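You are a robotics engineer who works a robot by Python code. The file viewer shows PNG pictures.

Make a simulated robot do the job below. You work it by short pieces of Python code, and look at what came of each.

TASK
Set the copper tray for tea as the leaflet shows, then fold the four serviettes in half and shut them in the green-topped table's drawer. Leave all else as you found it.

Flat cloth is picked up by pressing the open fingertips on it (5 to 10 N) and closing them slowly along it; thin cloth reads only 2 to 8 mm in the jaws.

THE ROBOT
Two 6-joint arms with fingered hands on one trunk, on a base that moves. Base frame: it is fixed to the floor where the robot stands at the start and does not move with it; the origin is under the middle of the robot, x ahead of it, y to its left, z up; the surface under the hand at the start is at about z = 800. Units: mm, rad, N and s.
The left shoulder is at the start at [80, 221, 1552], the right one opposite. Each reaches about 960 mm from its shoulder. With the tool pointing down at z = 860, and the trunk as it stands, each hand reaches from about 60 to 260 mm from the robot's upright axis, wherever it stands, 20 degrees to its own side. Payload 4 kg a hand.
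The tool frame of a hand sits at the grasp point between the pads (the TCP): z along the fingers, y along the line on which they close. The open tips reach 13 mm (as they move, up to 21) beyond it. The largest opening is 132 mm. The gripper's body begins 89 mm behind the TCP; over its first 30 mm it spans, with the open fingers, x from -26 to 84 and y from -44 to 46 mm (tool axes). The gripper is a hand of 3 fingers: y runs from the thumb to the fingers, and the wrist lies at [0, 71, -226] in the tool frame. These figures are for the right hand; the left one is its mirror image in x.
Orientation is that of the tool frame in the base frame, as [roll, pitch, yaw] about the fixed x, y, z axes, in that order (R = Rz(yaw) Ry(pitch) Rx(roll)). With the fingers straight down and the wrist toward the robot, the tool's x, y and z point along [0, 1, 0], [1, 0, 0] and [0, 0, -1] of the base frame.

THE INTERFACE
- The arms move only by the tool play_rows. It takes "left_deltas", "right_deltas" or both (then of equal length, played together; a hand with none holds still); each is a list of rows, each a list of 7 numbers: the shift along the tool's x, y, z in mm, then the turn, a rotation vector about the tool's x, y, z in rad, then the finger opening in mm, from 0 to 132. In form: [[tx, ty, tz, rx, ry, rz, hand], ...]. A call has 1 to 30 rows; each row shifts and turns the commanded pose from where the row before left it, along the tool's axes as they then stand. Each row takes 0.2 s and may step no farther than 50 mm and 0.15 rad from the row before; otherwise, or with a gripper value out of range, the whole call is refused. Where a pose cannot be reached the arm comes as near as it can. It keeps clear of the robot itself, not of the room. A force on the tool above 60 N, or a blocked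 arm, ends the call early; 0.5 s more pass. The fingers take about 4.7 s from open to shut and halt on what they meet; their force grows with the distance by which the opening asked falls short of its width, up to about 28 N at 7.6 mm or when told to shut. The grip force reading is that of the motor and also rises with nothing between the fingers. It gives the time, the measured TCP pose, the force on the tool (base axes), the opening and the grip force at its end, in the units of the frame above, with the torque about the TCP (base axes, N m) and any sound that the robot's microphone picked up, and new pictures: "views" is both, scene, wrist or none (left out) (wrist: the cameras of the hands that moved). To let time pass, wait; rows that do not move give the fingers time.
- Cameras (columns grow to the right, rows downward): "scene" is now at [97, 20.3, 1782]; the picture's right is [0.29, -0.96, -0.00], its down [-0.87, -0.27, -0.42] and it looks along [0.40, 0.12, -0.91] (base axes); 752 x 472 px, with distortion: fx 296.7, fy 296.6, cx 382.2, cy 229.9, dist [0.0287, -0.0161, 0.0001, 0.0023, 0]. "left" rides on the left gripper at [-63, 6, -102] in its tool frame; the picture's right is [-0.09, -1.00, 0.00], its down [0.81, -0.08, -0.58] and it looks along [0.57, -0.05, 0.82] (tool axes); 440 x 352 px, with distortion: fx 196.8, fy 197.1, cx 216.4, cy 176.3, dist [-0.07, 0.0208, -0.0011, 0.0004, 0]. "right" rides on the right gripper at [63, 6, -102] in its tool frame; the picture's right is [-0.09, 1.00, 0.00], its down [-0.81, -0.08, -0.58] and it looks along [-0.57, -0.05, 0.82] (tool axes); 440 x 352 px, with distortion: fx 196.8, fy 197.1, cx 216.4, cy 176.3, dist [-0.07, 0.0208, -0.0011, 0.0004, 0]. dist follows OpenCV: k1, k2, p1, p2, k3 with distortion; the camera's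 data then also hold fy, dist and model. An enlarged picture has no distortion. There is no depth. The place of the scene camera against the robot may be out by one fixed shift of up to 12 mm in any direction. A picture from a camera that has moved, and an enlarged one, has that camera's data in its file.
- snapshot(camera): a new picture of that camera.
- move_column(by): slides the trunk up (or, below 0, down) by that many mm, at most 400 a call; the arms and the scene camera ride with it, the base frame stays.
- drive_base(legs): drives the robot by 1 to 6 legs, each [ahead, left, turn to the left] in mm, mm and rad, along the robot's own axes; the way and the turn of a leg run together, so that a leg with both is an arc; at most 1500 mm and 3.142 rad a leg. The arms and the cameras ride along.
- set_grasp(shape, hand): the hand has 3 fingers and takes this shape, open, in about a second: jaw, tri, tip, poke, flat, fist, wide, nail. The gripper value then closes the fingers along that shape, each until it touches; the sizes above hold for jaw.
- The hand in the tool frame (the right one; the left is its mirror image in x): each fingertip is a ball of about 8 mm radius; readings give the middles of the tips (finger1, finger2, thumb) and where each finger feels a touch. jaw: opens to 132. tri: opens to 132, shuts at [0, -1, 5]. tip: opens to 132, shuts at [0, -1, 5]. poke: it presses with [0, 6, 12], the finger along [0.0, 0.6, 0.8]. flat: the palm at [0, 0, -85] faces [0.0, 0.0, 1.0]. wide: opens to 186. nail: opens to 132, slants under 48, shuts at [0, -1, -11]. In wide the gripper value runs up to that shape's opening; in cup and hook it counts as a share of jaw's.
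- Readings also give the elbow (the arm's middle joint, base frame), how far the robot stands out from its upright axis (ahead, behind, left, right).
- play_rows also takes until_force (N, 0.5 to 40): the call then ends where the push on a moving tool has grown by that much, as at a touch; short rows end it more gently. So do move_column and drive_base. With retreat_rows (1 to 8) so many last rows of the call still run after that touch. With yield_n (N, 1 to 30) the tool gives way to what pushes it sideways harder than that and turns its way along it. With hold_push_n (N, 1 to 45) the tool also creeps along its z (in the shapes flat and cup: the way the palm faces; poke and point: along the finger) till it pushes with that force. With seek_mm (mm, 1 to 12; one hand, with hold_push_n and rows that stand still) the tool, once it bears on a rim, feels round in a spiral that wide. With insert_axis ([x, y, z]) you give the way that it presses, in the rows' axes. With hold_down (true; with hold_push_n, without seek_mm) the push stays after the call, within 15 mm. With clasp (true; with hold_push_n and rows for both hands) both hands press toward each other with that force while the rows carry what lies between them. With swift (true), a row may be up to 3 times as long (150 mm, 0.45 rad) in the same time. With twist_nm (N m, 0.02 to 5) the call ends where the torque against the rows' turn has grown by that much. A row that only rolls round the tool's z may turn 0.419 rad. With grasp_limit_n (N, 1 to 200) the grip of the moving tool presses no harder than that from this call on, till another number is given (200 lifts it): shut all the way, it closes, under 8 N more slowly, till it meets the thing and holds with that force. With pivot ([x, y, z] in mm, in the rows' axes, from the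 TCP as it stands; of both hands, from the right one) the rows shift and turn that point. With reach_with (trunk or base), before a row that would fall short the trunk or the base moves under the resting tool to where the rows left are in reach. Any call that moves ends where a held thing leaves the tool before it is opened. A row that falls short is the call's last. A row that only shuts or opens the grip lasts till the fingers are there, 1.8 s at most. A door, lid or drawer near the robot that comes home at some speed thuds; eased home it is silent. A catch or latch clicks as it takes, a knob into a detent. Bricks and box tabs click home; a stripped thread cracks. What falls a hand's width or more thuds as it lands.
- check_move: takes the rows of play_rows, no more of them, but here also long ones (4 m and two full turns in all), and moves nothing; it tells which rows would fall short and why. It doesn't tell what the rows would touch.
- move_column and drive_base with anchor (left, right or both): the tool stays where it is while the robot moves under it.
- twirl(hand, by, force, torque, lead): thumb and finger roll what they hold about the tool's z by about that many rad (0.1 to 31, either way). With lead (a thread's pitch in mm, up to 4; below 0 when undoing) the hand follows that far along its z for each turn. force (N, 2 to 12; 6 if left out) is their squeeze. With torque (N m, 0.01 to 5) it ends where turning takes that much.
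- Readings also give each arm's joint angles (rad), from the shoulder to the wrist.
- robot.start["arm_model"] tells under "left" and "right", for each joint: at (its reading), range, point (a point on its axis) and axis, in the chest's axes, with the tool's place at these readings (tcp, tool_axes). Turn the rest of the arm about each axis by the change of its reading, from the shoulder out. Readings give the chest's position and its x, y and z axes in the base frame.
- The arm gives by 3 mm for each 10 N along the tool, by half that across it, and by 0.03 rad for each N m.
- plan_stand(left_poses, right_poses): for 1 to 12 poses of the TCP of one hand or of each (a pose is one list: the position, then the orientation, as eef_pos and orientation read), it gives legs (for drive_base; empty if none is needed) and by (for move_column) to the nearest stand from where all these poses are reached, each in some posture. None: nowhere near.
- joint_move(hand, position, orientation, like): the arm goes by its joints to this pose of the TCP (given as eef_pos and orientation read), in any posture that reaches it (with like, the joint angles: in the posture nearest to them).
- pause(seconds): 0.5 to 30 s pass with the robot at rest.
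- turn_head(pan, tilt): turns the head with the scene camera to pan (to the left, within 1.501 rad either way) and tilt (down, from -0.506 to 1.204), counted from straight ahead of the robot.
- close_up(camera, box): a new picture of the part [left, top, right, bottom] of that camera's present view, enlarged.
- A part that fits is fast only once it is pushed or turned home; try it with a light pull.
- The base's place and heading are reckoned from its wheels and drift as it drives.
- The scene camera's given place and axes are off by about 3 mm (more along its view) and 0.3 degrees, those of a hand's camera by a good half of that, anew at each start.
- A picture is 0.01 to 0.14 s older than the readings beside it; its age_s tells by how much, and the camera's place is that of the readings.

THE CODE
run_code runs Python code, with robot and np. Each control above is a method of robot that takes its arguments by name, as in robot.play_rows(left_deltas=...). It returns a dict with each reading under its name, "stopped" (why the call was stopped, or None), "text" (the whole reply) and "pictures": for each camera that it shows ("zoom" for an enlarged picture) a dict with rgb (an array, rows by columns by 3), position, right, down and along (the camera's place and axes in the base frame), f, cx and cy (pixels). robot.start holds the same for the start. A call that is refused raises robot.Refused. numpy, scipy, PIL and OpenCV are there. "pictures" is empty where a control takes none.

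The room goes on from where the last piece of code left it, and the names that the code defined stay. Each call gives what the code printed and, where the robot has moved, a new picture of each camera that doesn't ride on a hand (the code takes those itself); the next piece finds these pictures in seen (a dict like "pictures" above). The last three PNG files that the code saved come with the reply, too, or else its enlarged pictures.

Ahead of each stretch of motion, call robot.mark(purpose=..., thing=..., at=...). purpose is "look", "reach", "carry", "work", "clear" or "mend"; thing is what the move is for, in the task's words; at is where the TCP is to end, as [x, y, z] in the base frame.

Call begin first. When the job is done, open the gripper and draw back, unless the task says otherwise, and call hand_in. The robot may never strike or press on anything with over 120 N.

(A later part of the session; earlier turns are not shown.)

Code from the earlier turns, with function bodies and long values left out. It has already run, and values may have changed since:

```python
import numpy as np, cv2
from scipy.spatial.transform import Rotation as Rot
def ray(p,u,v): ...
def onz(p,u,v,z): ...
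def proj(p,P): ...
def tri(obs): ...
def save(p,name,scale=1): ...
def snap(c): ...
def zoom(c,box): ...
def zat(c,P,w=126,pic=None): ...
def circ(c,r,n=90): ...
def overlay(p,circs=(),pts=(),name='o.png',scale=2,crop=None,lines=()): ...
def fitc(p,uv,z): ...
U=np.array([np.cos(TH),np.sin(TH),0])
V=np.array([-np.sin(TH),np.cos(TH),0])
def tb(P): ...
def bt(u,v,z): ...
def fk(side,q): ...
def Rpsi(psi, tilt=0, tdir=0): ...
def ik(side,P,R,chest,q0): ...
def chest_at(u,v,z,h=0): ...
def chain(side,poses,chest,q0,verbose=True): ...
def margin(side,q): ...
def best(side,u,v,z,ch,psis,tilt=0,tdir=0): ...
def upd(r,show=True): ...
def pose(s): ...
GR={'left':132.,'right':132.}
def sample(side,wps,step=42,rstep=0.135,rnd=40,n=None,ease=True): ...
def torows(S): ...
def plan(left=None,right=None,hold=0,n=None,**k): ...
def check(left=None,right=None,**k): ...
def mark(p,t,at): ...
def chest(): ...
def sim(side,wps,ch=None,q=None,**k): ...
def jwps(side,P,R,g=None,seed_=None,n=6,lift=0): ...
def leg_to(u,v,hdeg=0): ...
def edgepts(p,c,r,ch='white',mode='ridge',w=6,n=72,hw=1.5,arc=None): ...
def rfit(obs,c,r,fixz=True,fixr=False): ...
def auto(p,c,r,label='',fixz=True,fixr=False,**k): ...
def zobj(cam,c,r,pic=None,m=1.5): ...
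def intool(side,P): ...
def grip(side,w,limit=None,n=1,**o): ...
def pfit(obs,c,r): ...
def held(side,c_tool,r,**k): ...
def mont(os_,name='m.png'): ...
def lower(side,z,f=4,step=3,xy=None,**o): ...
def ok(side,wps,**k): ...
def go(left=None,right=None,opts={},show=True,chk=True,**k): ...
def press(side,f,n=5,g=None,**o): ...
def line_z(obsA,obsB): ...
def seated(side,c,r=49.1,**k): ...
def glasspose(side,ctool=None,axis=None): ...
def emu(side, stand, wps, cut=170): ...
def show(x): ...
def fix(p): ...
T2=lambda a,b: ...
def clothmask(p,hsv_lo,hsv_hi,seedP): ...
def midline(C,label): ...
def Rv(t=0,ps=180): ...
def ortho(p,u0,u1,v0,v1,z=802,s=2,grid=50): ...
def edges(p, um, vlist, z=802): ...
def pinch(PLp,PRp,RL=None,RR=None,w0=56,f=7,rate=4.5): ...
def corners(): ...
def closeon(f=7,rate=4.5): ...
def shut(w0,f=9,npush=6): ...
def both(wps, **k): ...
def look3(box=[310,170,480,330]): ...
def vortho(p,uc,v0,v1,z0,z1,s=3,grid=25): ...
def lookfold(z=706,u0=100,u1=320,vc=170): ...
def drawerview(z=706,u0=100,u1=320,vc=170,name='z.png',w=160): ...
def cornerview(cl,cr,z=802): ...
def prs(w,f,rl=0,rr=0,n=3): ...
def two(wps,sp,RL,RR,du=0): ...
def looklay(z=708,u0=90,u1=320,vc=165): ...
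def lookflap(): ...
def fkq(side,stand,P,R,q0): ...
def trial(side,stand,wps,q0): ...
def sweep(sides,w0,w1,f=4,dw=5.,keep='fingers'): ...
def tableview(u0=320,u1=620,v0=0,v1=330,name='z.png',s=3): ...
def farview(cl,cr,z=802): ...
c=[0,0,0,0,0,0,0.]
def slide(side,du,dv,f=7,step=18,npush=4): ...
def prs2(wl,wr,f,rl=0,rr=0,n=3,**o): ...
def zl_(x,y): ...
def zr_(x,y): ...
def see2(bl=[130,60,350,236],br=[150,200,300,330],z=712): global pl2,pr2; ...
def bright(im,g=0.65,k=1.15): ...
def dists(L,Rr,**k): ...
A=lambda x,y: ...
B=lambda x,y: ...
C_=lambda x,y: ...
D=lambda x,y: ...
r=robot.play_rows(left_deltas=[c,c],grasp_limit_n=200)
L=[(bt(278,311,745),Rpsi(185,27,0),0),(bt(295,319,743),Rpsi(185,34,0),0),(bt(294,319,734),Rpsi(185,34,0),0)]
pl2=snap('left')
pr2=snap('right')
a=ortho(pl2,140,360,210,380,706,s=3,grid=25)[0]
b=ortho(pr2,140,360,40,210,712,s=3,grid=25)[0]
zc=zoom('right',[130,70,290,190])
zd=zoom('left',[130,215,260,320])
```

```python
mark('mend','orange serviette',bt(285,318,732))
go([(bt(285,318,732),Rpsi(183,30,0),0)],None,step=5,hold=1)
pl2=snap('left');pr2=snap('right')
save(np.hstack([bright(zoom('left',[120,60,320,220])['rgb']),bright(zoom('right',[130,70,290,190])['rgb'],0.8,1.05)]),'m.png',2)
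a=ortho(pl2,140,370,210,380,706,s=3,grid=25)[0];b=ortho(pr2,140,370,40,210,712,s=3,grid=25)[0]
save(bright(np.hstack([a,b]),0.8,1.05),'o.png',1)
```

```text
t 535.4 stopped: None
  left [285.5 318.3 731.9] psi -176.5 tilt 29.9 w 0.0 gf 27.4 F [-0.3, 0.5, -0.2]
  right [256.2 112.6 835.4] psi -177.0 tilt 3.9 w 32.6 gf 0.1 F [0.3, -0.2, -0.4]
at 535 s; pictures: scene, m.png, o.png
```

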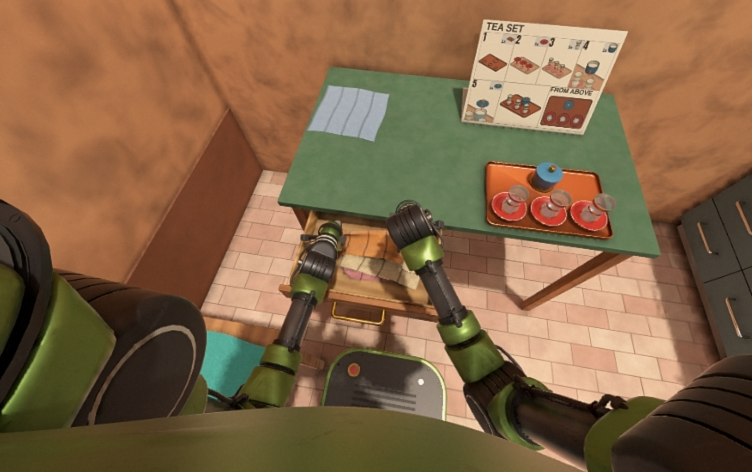

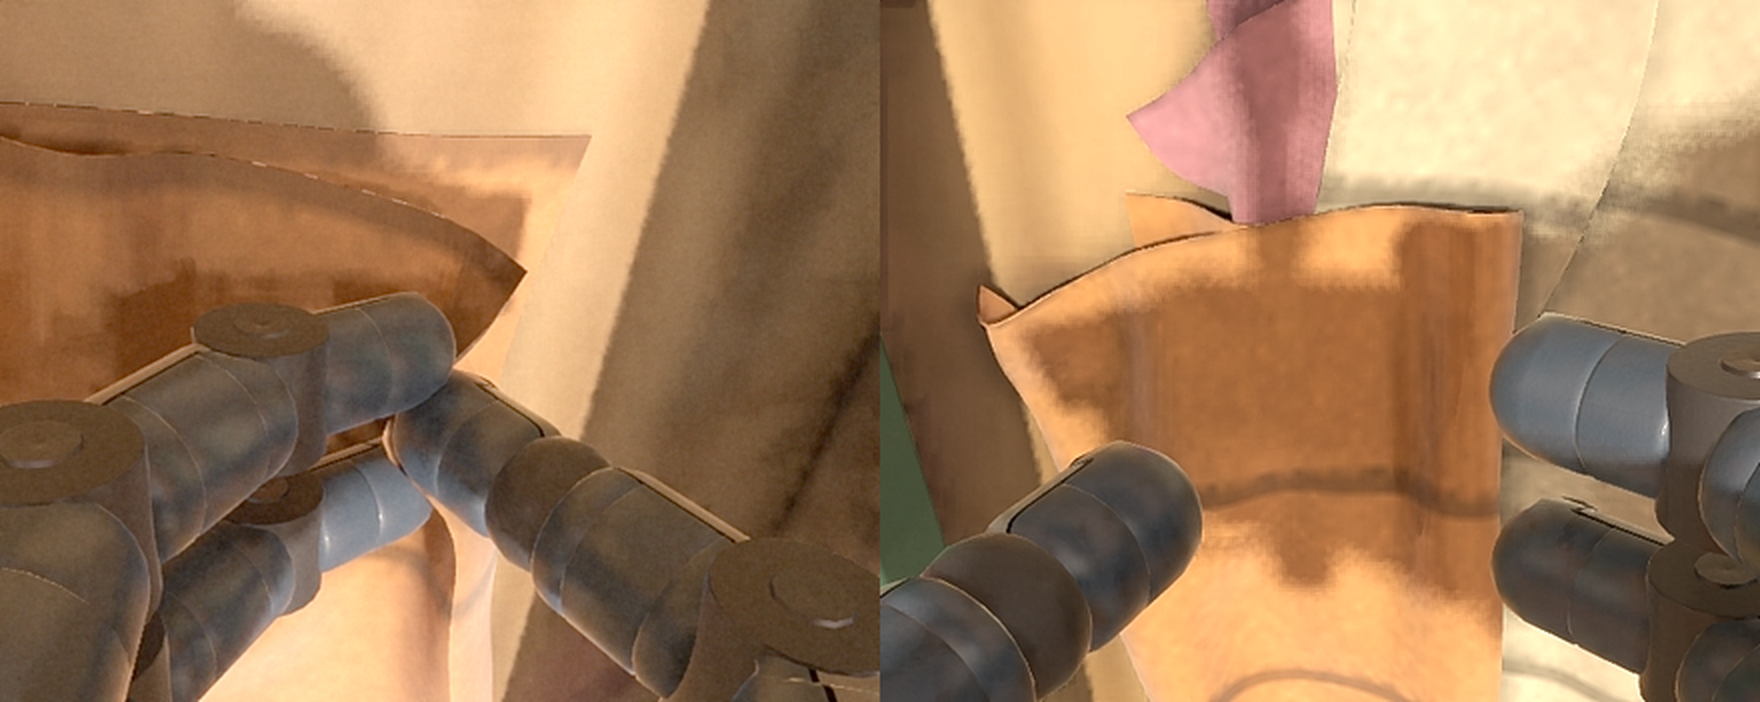

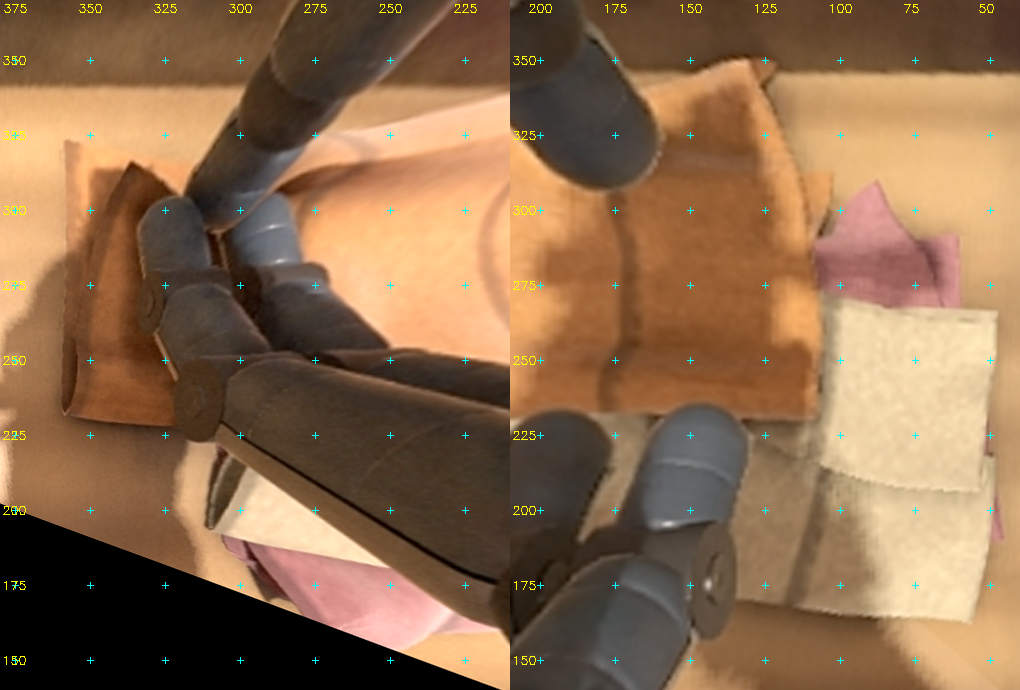

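```python
mark('mend','orange serviette',bt(212,302,786))
L=[(bt(266,313,766),Rpsi(184,15,0),0),(bt(212,302,786),Rpsi(185,-4,0),0)]
check(L,None,step=14,rnd=20)
go(L,None,step=14,rnd=20,hold=1)
pl2=snap('left');pr2=snap('right')
save(np.hstack([pl2['rgb'],pr2['rgb']]),'m.png',2)
zc=zoom('right',[130,70,290,190]);zd=zoom('left',[160,190,310,310])
save(np.hstack([bright(zc['rgb'],0.8,1.05),bright(zd['rgb'],0.8,1.05)]),'o.png',2)
drawerview(712,130,360,215)
```

```text
9 rows: every row is in reach
left fingertips at the last pose, as now bent (base frame): [[257.0, 273.0, 780.0], [255.0, 249.0, 780.0], [265.0, 260.0, 781.0]]
t 538.0 stopped: None
  left [212.  301.7 785.7] psi -175.2 tilt 3.7 w 0.0 gf 27.9 F [0.1, 0.2, -0.6]
  right [256.1 112.6 835.4] psi -177.0 tilt 3.9 w 32.6 gf 0.1 F [0.1, -0.2, -0.3]
at 538 s; pictures: scene, m.png, o.png, z.png
```

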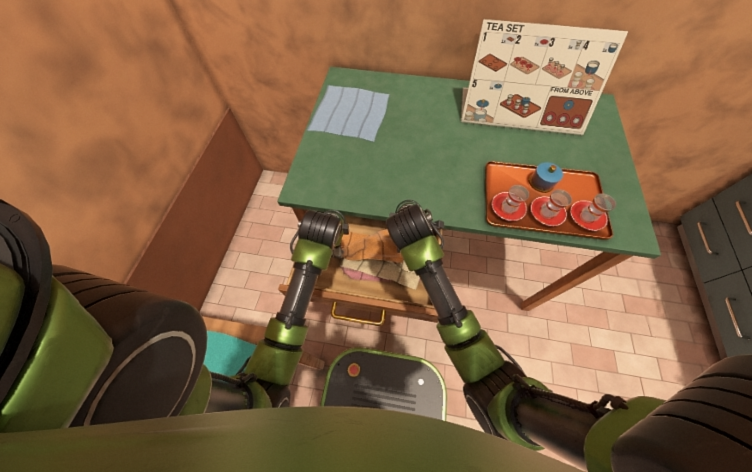

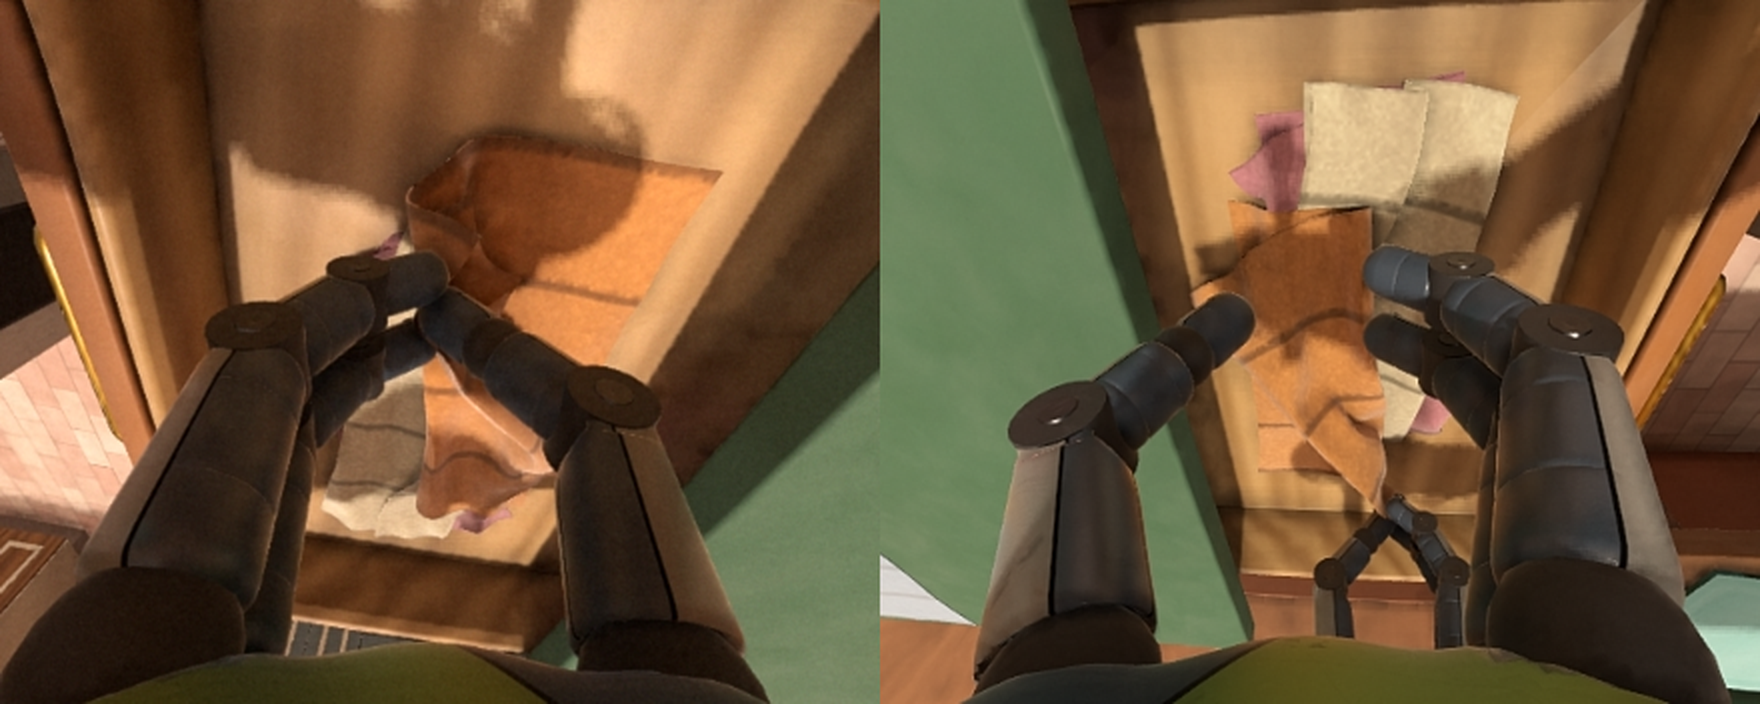

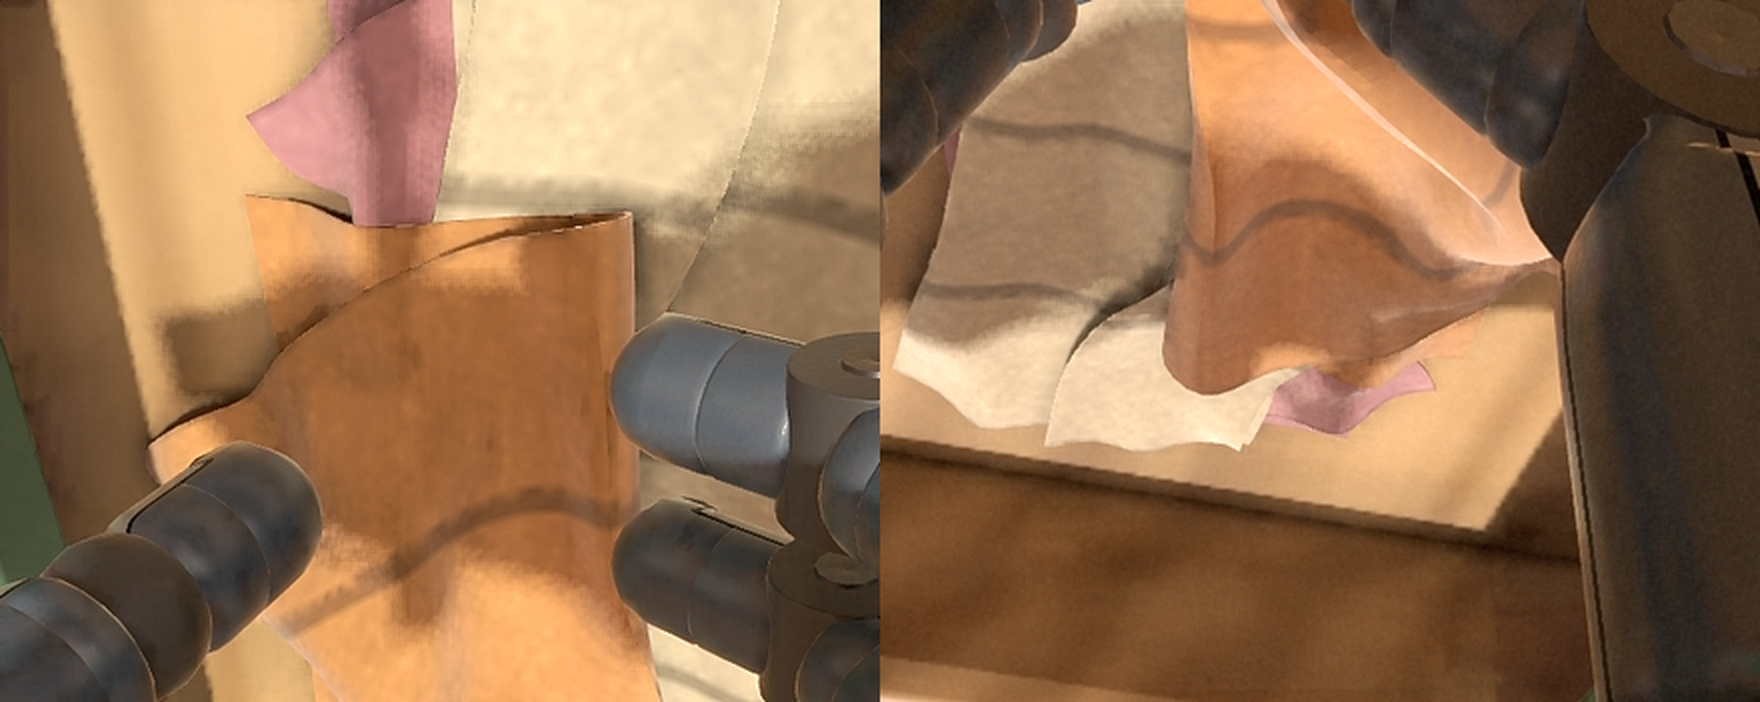

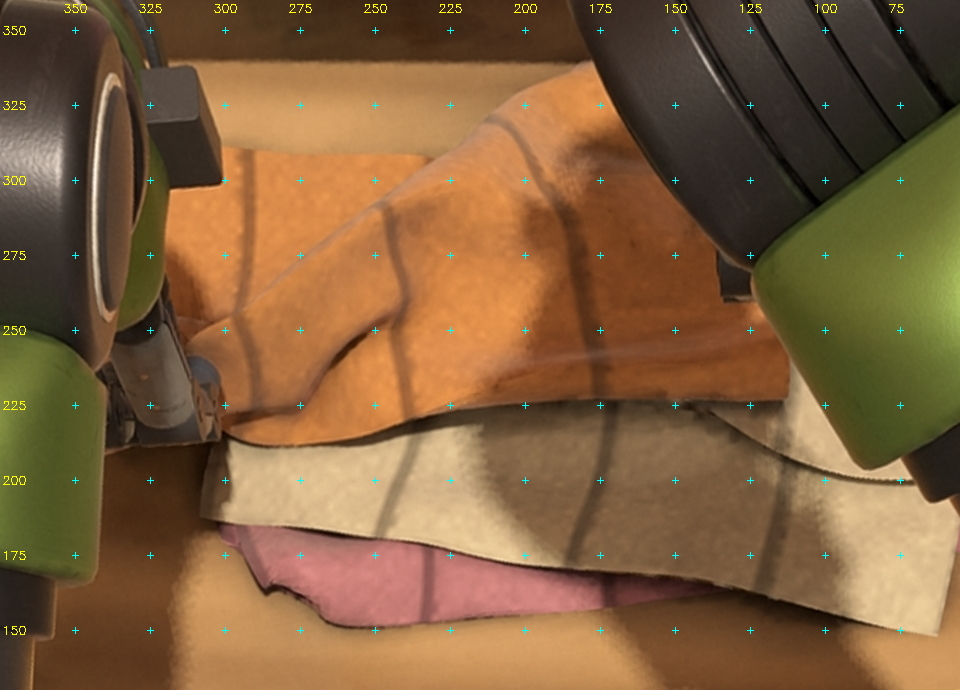

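```python
def onv(p,x,y,v):
    o,d=ray(p,x,y);t=(v-tb(o)[1])/(d@V);return tb(o+d*t)
zd=zoom('left',[190,225,270,275]);zc=zoom('right',[175,85,265,150])
save(np.hstack([bright(zc['rgb'],0.8,1.05),bright(zd['rgb'],0.8,1.05)]),'o.png',2)
```

```text
at 538 s; pictures: o.png
```

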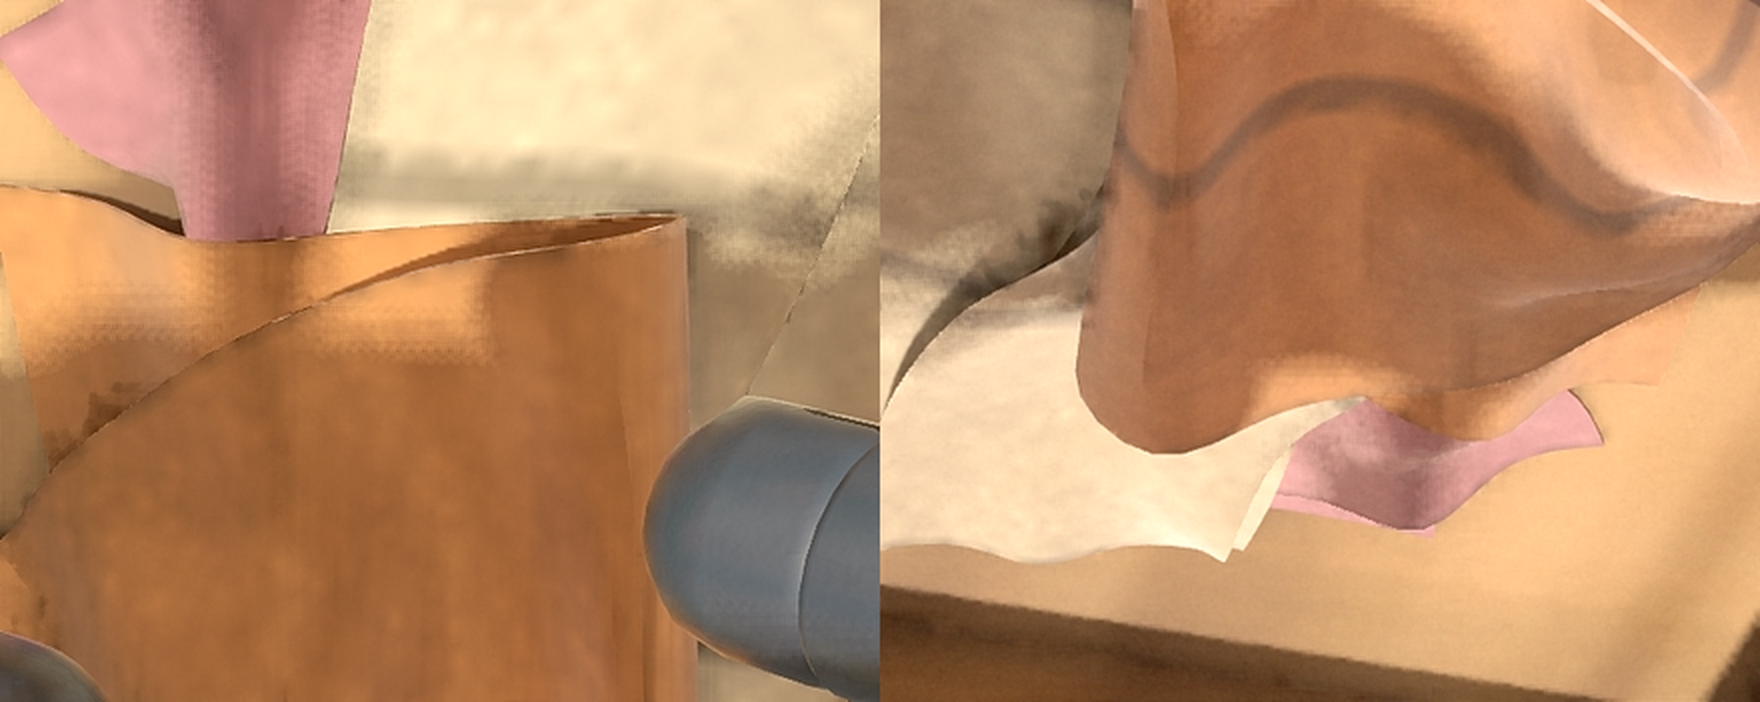

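```python
def curve(pts,n=60):
    pts=np.array(pts,float);t=np.r_[0,np.cumsum(np.linalg.norm(np.diff(pts,axis=0),axis=1))];s=np.linspace(0,t[-1],n)
    return np.c_[np.interp(s,t,pts[:,0]),np.interp(s,t,pts[:,1])]
def match(p1,pts1,p2,cv):
    for x,y in pts1:
        best=min(((tri([(p1,x,y),(p2,a,b)]),a,b) for a,b in cv),key=lambda q:q[0][1][0])
        print((x,y),tb(best[0][0]),best[0][1][0])
cv=curve([(686,218),(640,234),(560,248),(440,265),(330,300),(200,362),(50,470)])/2
match(zd,[((x-880)/2,y/2) for x,y in [(1078,370),(1125,437),(1180,453),(1260,420),(1365,398),(1480,383),(1600,330)]],zc,cv)
print('bottom edge');cv=curve([(686,214),(500,223),(330,233),(190,238),(100,205),(0,185)])/2
match(zd,[((x-880)/2,y/2) for x,y in [(1370,403),(1470,440),(1570,390),(1658,385)]],zc,cv)
```

```text
(99.0, 185.0) [230.  108.  714.1] 1.8
(122.5, 218.5) [235.7 107.1 722.5] 0.1
(150.0, 226.5) [243.3 108.1 724.1] 0.2
(190.0, 210.0) [252.9 110.7 719.1] 0.3
(242.5, 199.0) [267.2 114.5 715.8] 0.3
(300.0, 191.5) [281.2 120.  714.4] 0.3
(360.0, 165.0) [296.1 129.1 709.8] 0.2
bottom edge
(245.0, 201.5) [268.6 109.2 712.8] 0.3
(295.0, 220.0) [283.  108.7 715.6] 0.0
(345.0, 195.0) [298.3 108.6 705.1] 0.1
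(389.0, 192.5) [312.1 106.6 700.4] 0.2
at 538 s; pictures: none, as the robot has not moved
```

```python
mark('mend','orange serviette',bt(254,130,728))
Rr=[(bt(254,130,760),Rpsi(180,3,0),22),(bt(254,130,728),Rpsi(180,3,0),22)]
check(None,Rr,step=18)
go(None,Rr,step=18,hold=1)
save(np.hstack([bright(zoom('right',[130,80,290,210])['rgb'],0.8,1.05),bright(zoom('left',[190,215,280,290])['rgb'],0.8,1.05)]),'o.png',2)
```

```text
8 rows: every row is in reach
right fingertips at the last pose, as now bent (base frame): [[247.0, 77.0, 721.0], [251.0, 101.0, 721.0], [299.0, 80.0, 724.0]]
t 540.0 stopped: None
  left [211.8 301.9 785.5] psi -175.2 tilt 3.7 w 0.0 gf 28.4 F [0.3, 0.2, -0.4]
  right [254.6 130.3 727.3] psi -179.9 tilt 3.1 w 21.8 gf 0.0 F [-0.7, -0.2, 0.6]
at 540 s; pictures: scene, o.png
```

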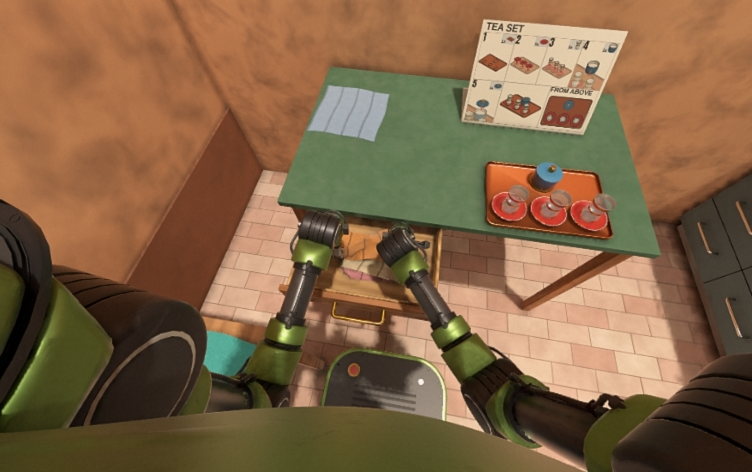

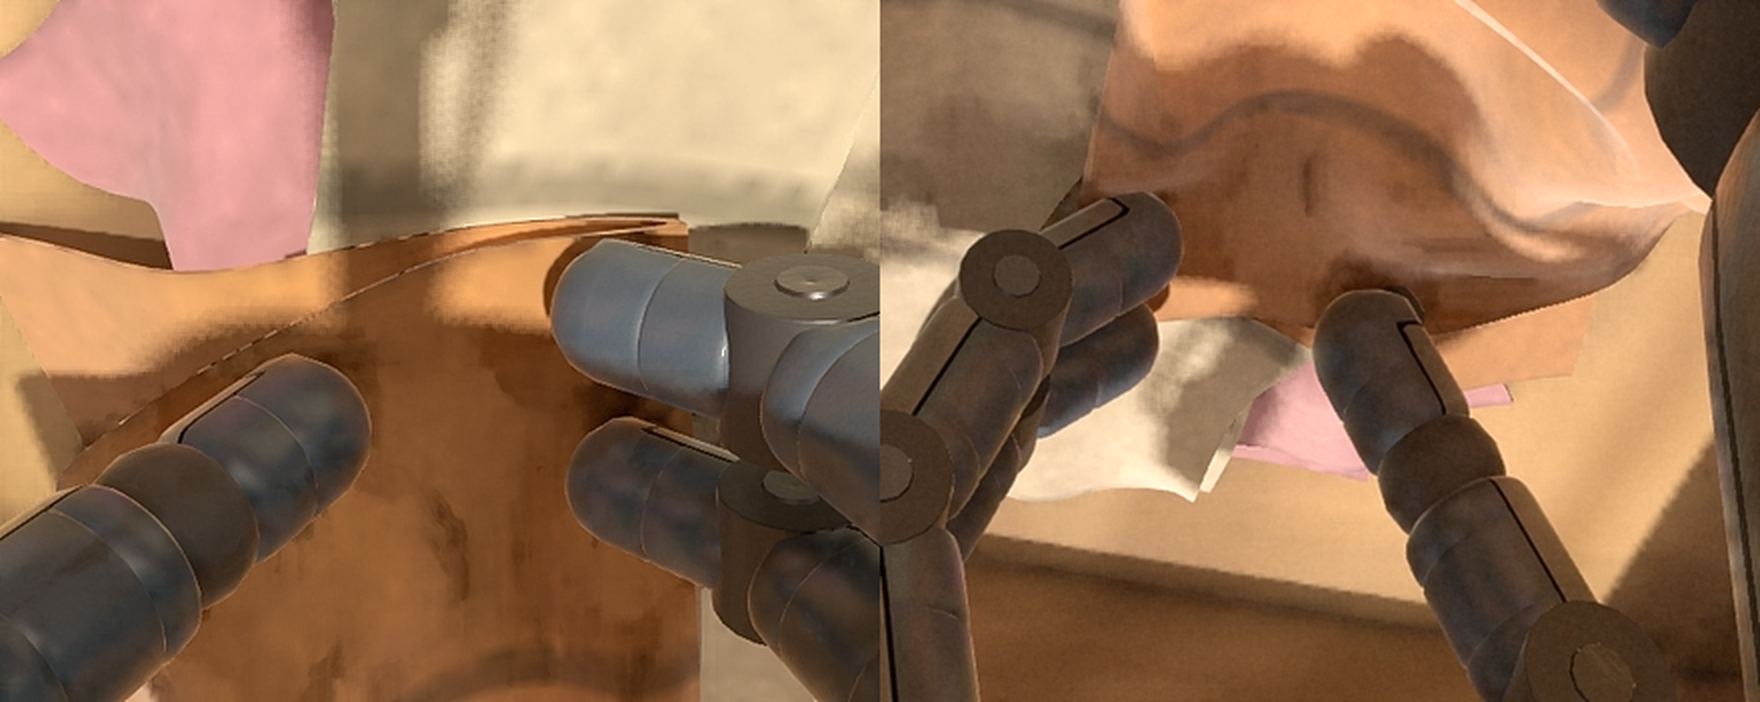

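```python
go(None,[(bt(253.5,130,725),Rpsi(180,1,0),22)],step=5,show=False)
r=robot.play_rows(right_deltas=[c,c],grasp_limit_n=200);GR['right']=0.;upd(r);print(r['right_fingertips'])
save(np.hstack([bright(zoom('right',[130,80,290,210])['rgb'],0.8,1.05),bright(zoom('left',[190,215,280,290])['rgb'],0.8,1.05)]),'o.png',2)
```

```text
t 546.2 stopped: None
  left [211.8 301.9 785.5] psi -175.2 tilt 3.7 w 0.0 gf 28.3 F [0.3, 0.3, -0.3]
  right [253.9 129.7 725.3] psi -179.9 tilt 1.1 w 0.0 gf 28.4 F [0.2, -0.8, 0.2]
[[11.3, -1.9, 4.9], [-12.3, -1.0, 3.4], [-0.7, 1.5, 1.6]]
at 546 s; pictures: scene, o.png
```

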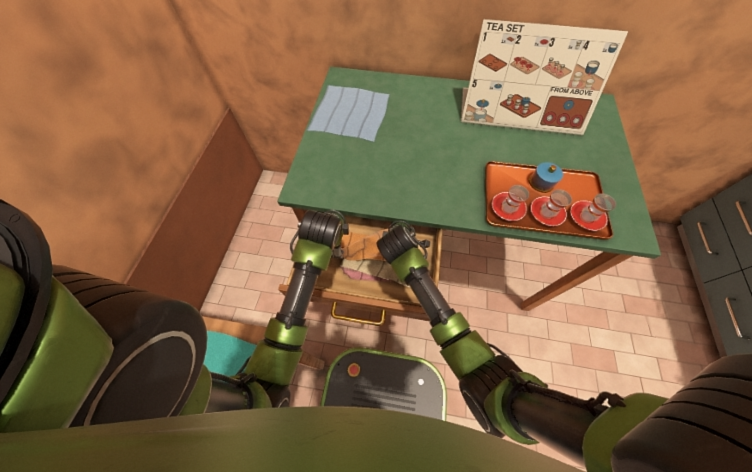

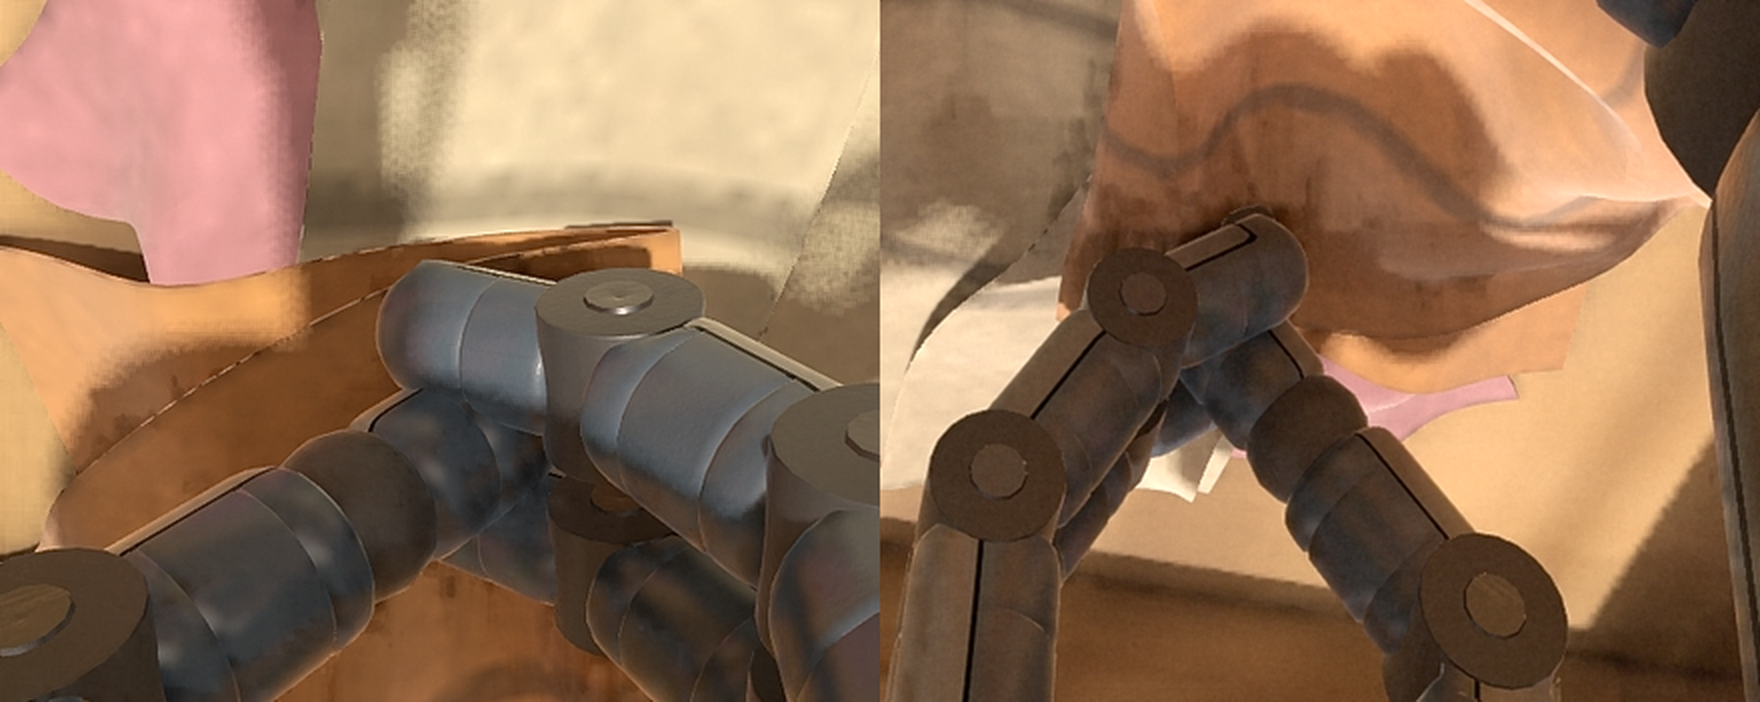

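```python
mark('mend','orange serviette',bt(146,284,815))
Rr=[(bt(252,130,760),Rpsi(180,4,0),12),(bt(252,140,812),Rpsi(180,14,0),36)]
L=[(bt(205,300,790),Rpsi(185,-5,0),0),(bt(146,284,815),Rpsi(185,-10,0),0)]
check(L,Rr,step=13,rnd=15)
go(L,Rr,step=13,rnd=15,hold=1)
pl2=snap('left');pr2=snap('right')
save(np.hstack([pl2['rgb'],pr2['rgb']]),'m.png',2)
drawerview(712,130,360,215)
```

```text
8 rows: every row is in reach
left fingertips at the last pose, as now bent (base frame): [[189.0, 266.0, 810.0], [187.0, 243.0, 810.0], [197.0, 254.0, 810.0]]
right fingertips at the last pose, as now bent (base frame): [[272.0, 82.0, 808.0], [276.0, 106.0, 808.0], [270.0, 95.0, 810.0]]
t 548.6 stopped: None
  left [145.7 283.5 815.2] psi -174.7 tilt 10.2 w 0.0 gf 27.9 F [0.5, 0.3, -0.6]
  right [252.  139.4 812. ] psi 179.8 tilt 13.9 w 36.0 gf 0.2 F [-0.2, -0.1, -0.2]
at 549 s; pictures: scene, m.png, z.png
```

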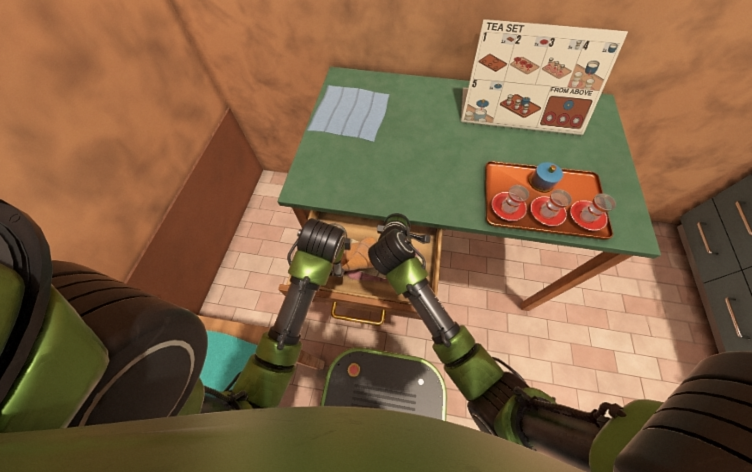

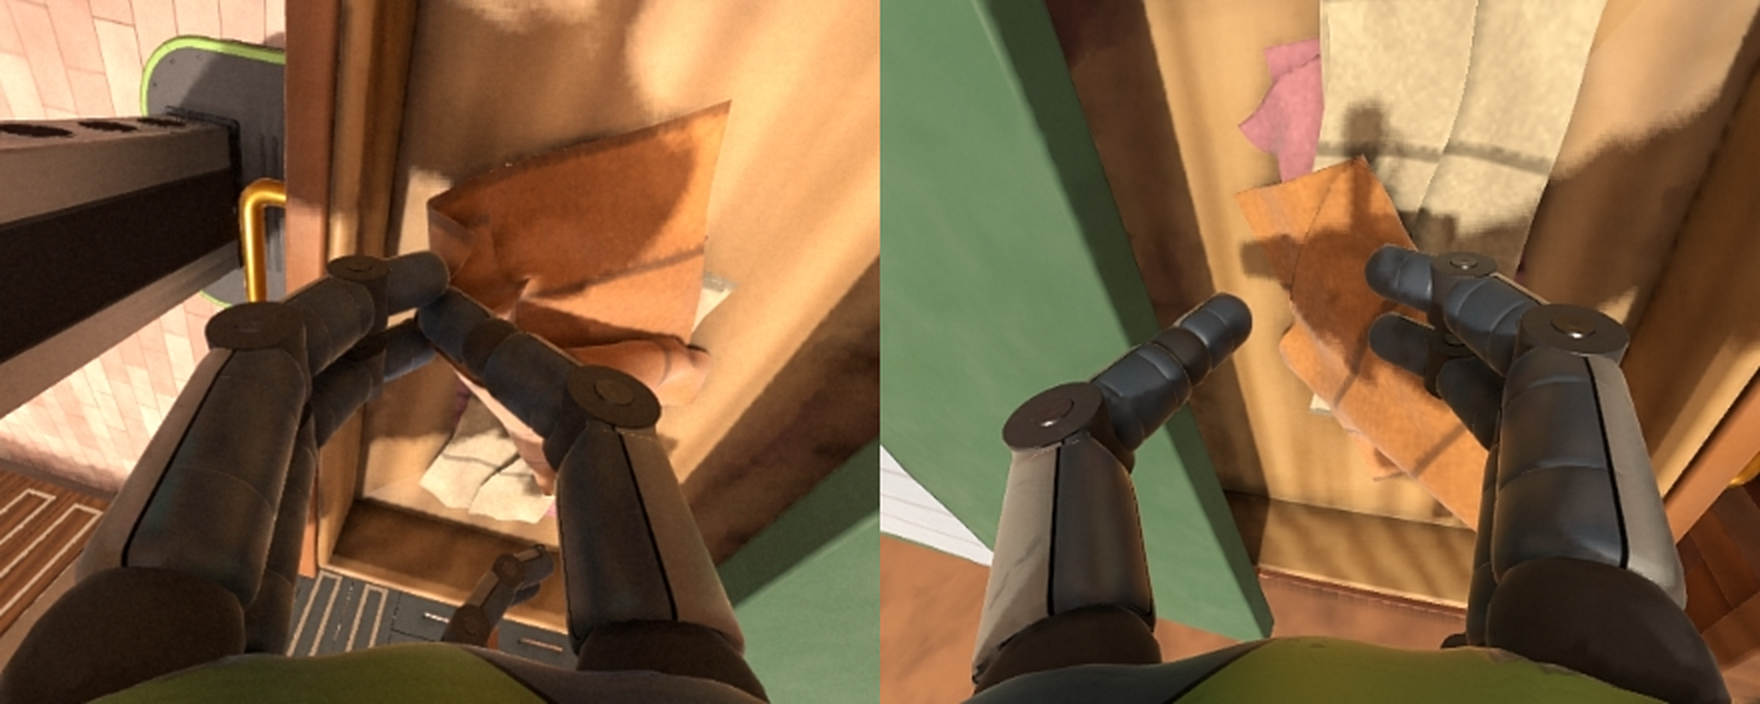

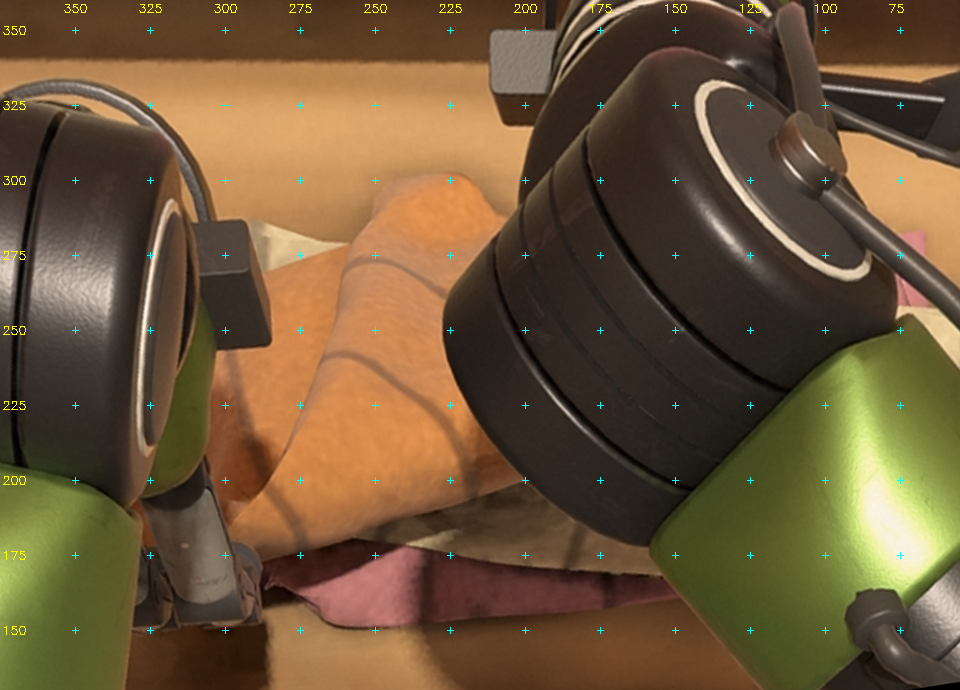

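```python
zc=zoom('right',[160,70,300,250]);zd=zoom('left',[230,120,370,230])
save(bright(zc['rgb'],0.8,1.05),'o.png',2.4);save(bright(zd['rgb'],0.8,1.05),'m.png',2.4)
a=ortho(pl2,130,350,230,400,706,s=3,grid=25)[0];b=ortho(pr2,130,350,90,290,718,s=3,grid=25)[0]
save(bright(np.hstack([a,b]),0.8,1.05),'z.png',1)
```

```text
at 549 s; pictures: o.png, m.png, z.png
```

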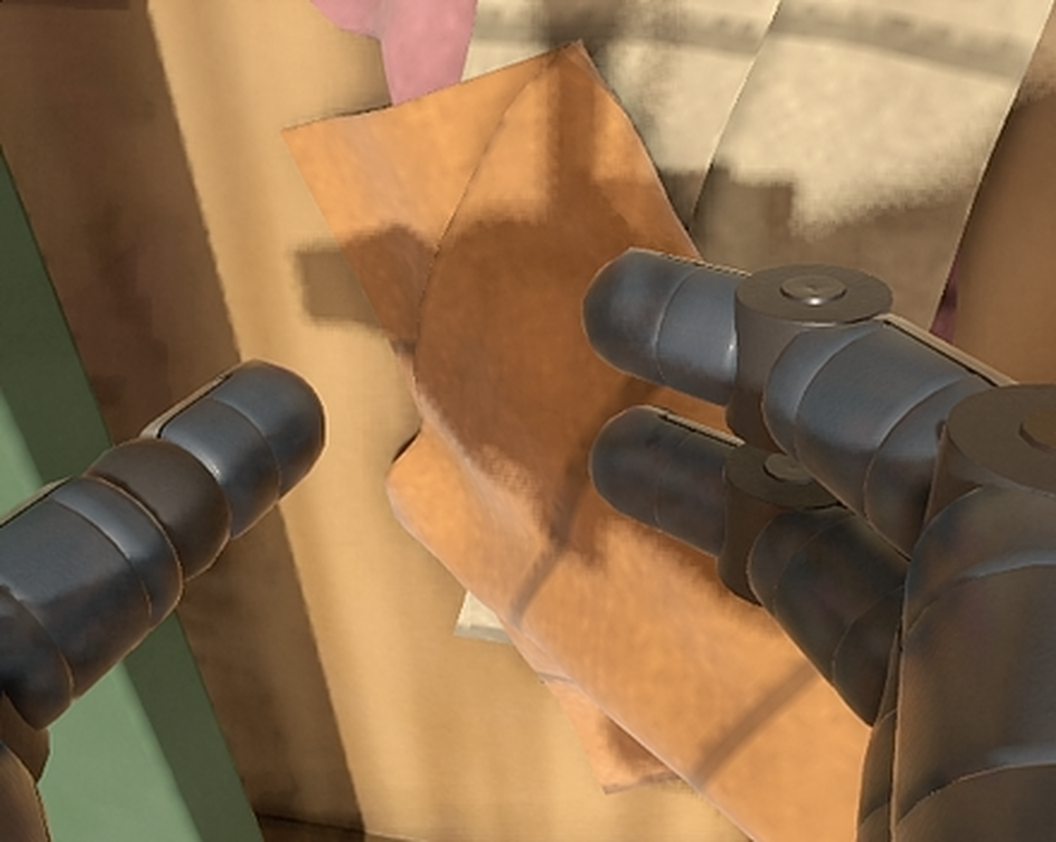

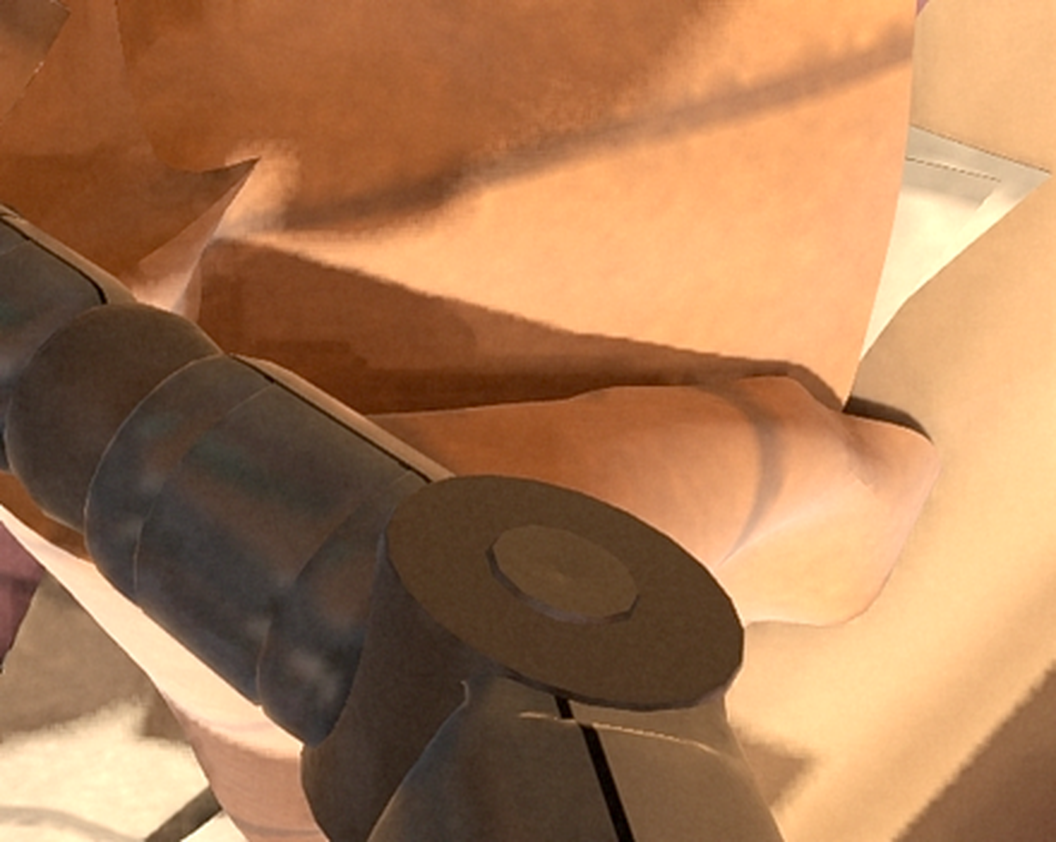

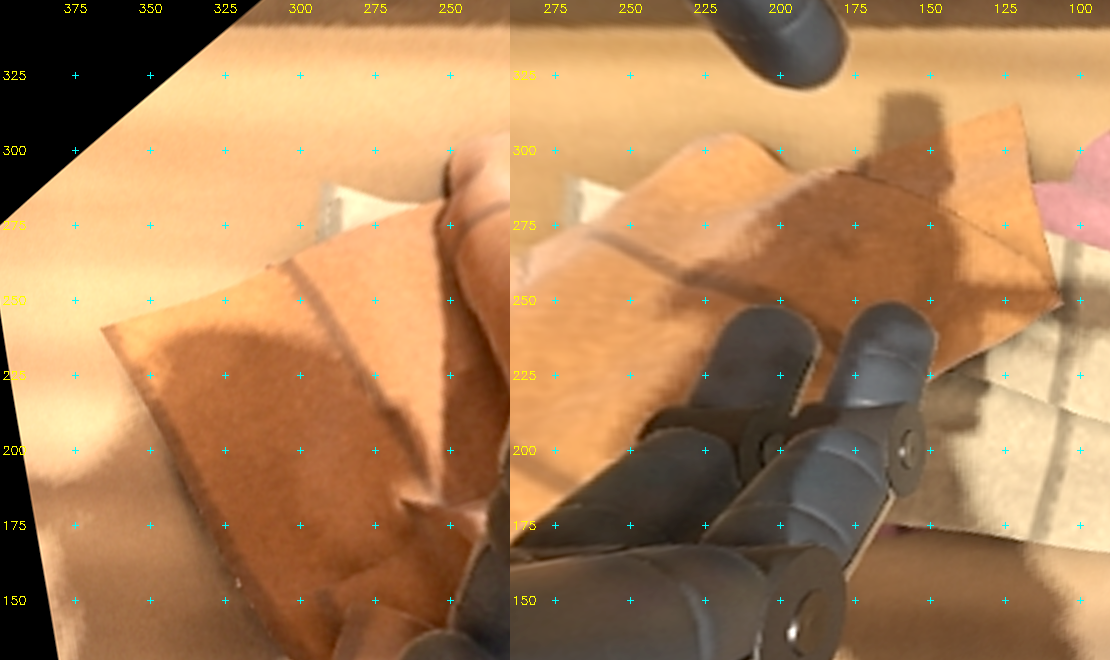

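```python
mark('mend','orange serviette',bt(236,268,1015))
def Rlean(psi,roll,tilt=0):
    # roll>0: fingers lean toward +v (body to the right)
    R=Rpsi(psi,tilt,0);return Rot.from_rotvec(U*np.radians(roll)).as_matrix()@R
print(tb(np.array([0,0,0.])+Rlean(180,25)[:,2])-tb(np.zeros(3)))
L=[(bt(200,274,900),Rpsi(182,-4,0),0),(bt(236,268,1015),Rpsi(180),0)]
Rr=[(bt(245,90,840),Rlean(180,14,6),40),(bt(240,75,850),Rlean(180,25,0),44)]
check(L,Rr,step=22,rnd=30)
```

```text
[-0.   0.4 -0.9]
12 rows: left hand would fall short: row 12 (row 12: joint 6 at its end (1 is at the shoulder); short by 11.0 mm and 0.017 rad; the last pose is in reach with the trunk moved by 50.0 mm; with reach_with the robot looks for a place from which the rows are in reach)
left fingertips at the last pose, as now bent (base frame): [[277.0, 236.0, 1009.0], [273.0, 212.0, 1009.0], [284.0, 223.0, 1011.0]]
right fingertips at the last pose, as now bent (base frame): [[222.0, 29.0, 840.0], [225.0, 51.0, 850.0], [276.0, 30.0, 846.0]]
at 549 s; pictures: scene
```

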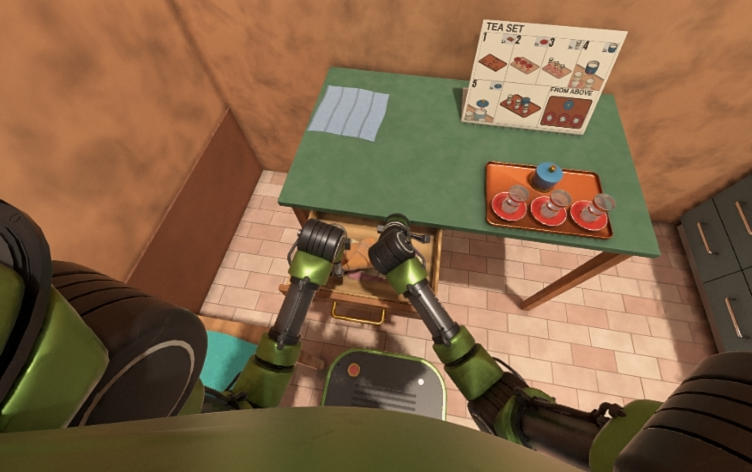

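```python
for u,t in ((236,8),(236,-8),(255,0),(255,8)):
    L=[(bt(200,274,900),Rpsi(182,-4,0),0),(bt(u,268,1012),Rpsi(180,t,0),0)]
    print(u,t,ok('left',L,step=30)[:110])
```

```text
236 8 every row is in reach
236 -8 left hand would fall short: row 8 (row 8: joint 6 at its end (1 is at the shoulder); short by 19.0 mm and 0.01
255 0 left hand would fall short: row 8 (row 8: joint 6 at its end (1 is at the shoulder); short by 10.0 mm and 0.01
255 8 every row is in reach
at 549 s; pictures: scene
```

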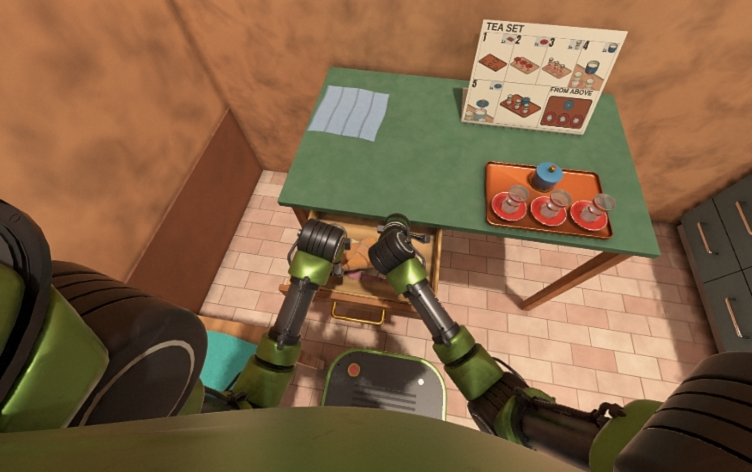

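```python
L=[(bt(200,274,900),Rpsi(182,-2,0),0),(bt(236,268,1012),Rpsi(180,9,0),0)]
go(L,Rr,step=20,rnd=30,hold=3)
pl2=snap('left');pr2=snap('right')
save(np.hstack([pl2['rgb'],pr2['rgb']]),'m.png',2);pz=fix(zoom('scene',[300,180,460,310]));save(pz,'z.png',1.5)
```

```text
t 551.9 stopped: None
  left [ 235.9  268.3 1012.7] psi -179.9 tilt 9.1 w 0.0 gf 28.0 F [0.0, 0.3, -0.5]
  right [239.8  75.5 850.3] psi 179.9 tilt 25.0 w 43.2 gf 0.2 F [-0.8, -1.6, -0.2]
at 553 s; pictures: scene, m.png, z.png
```

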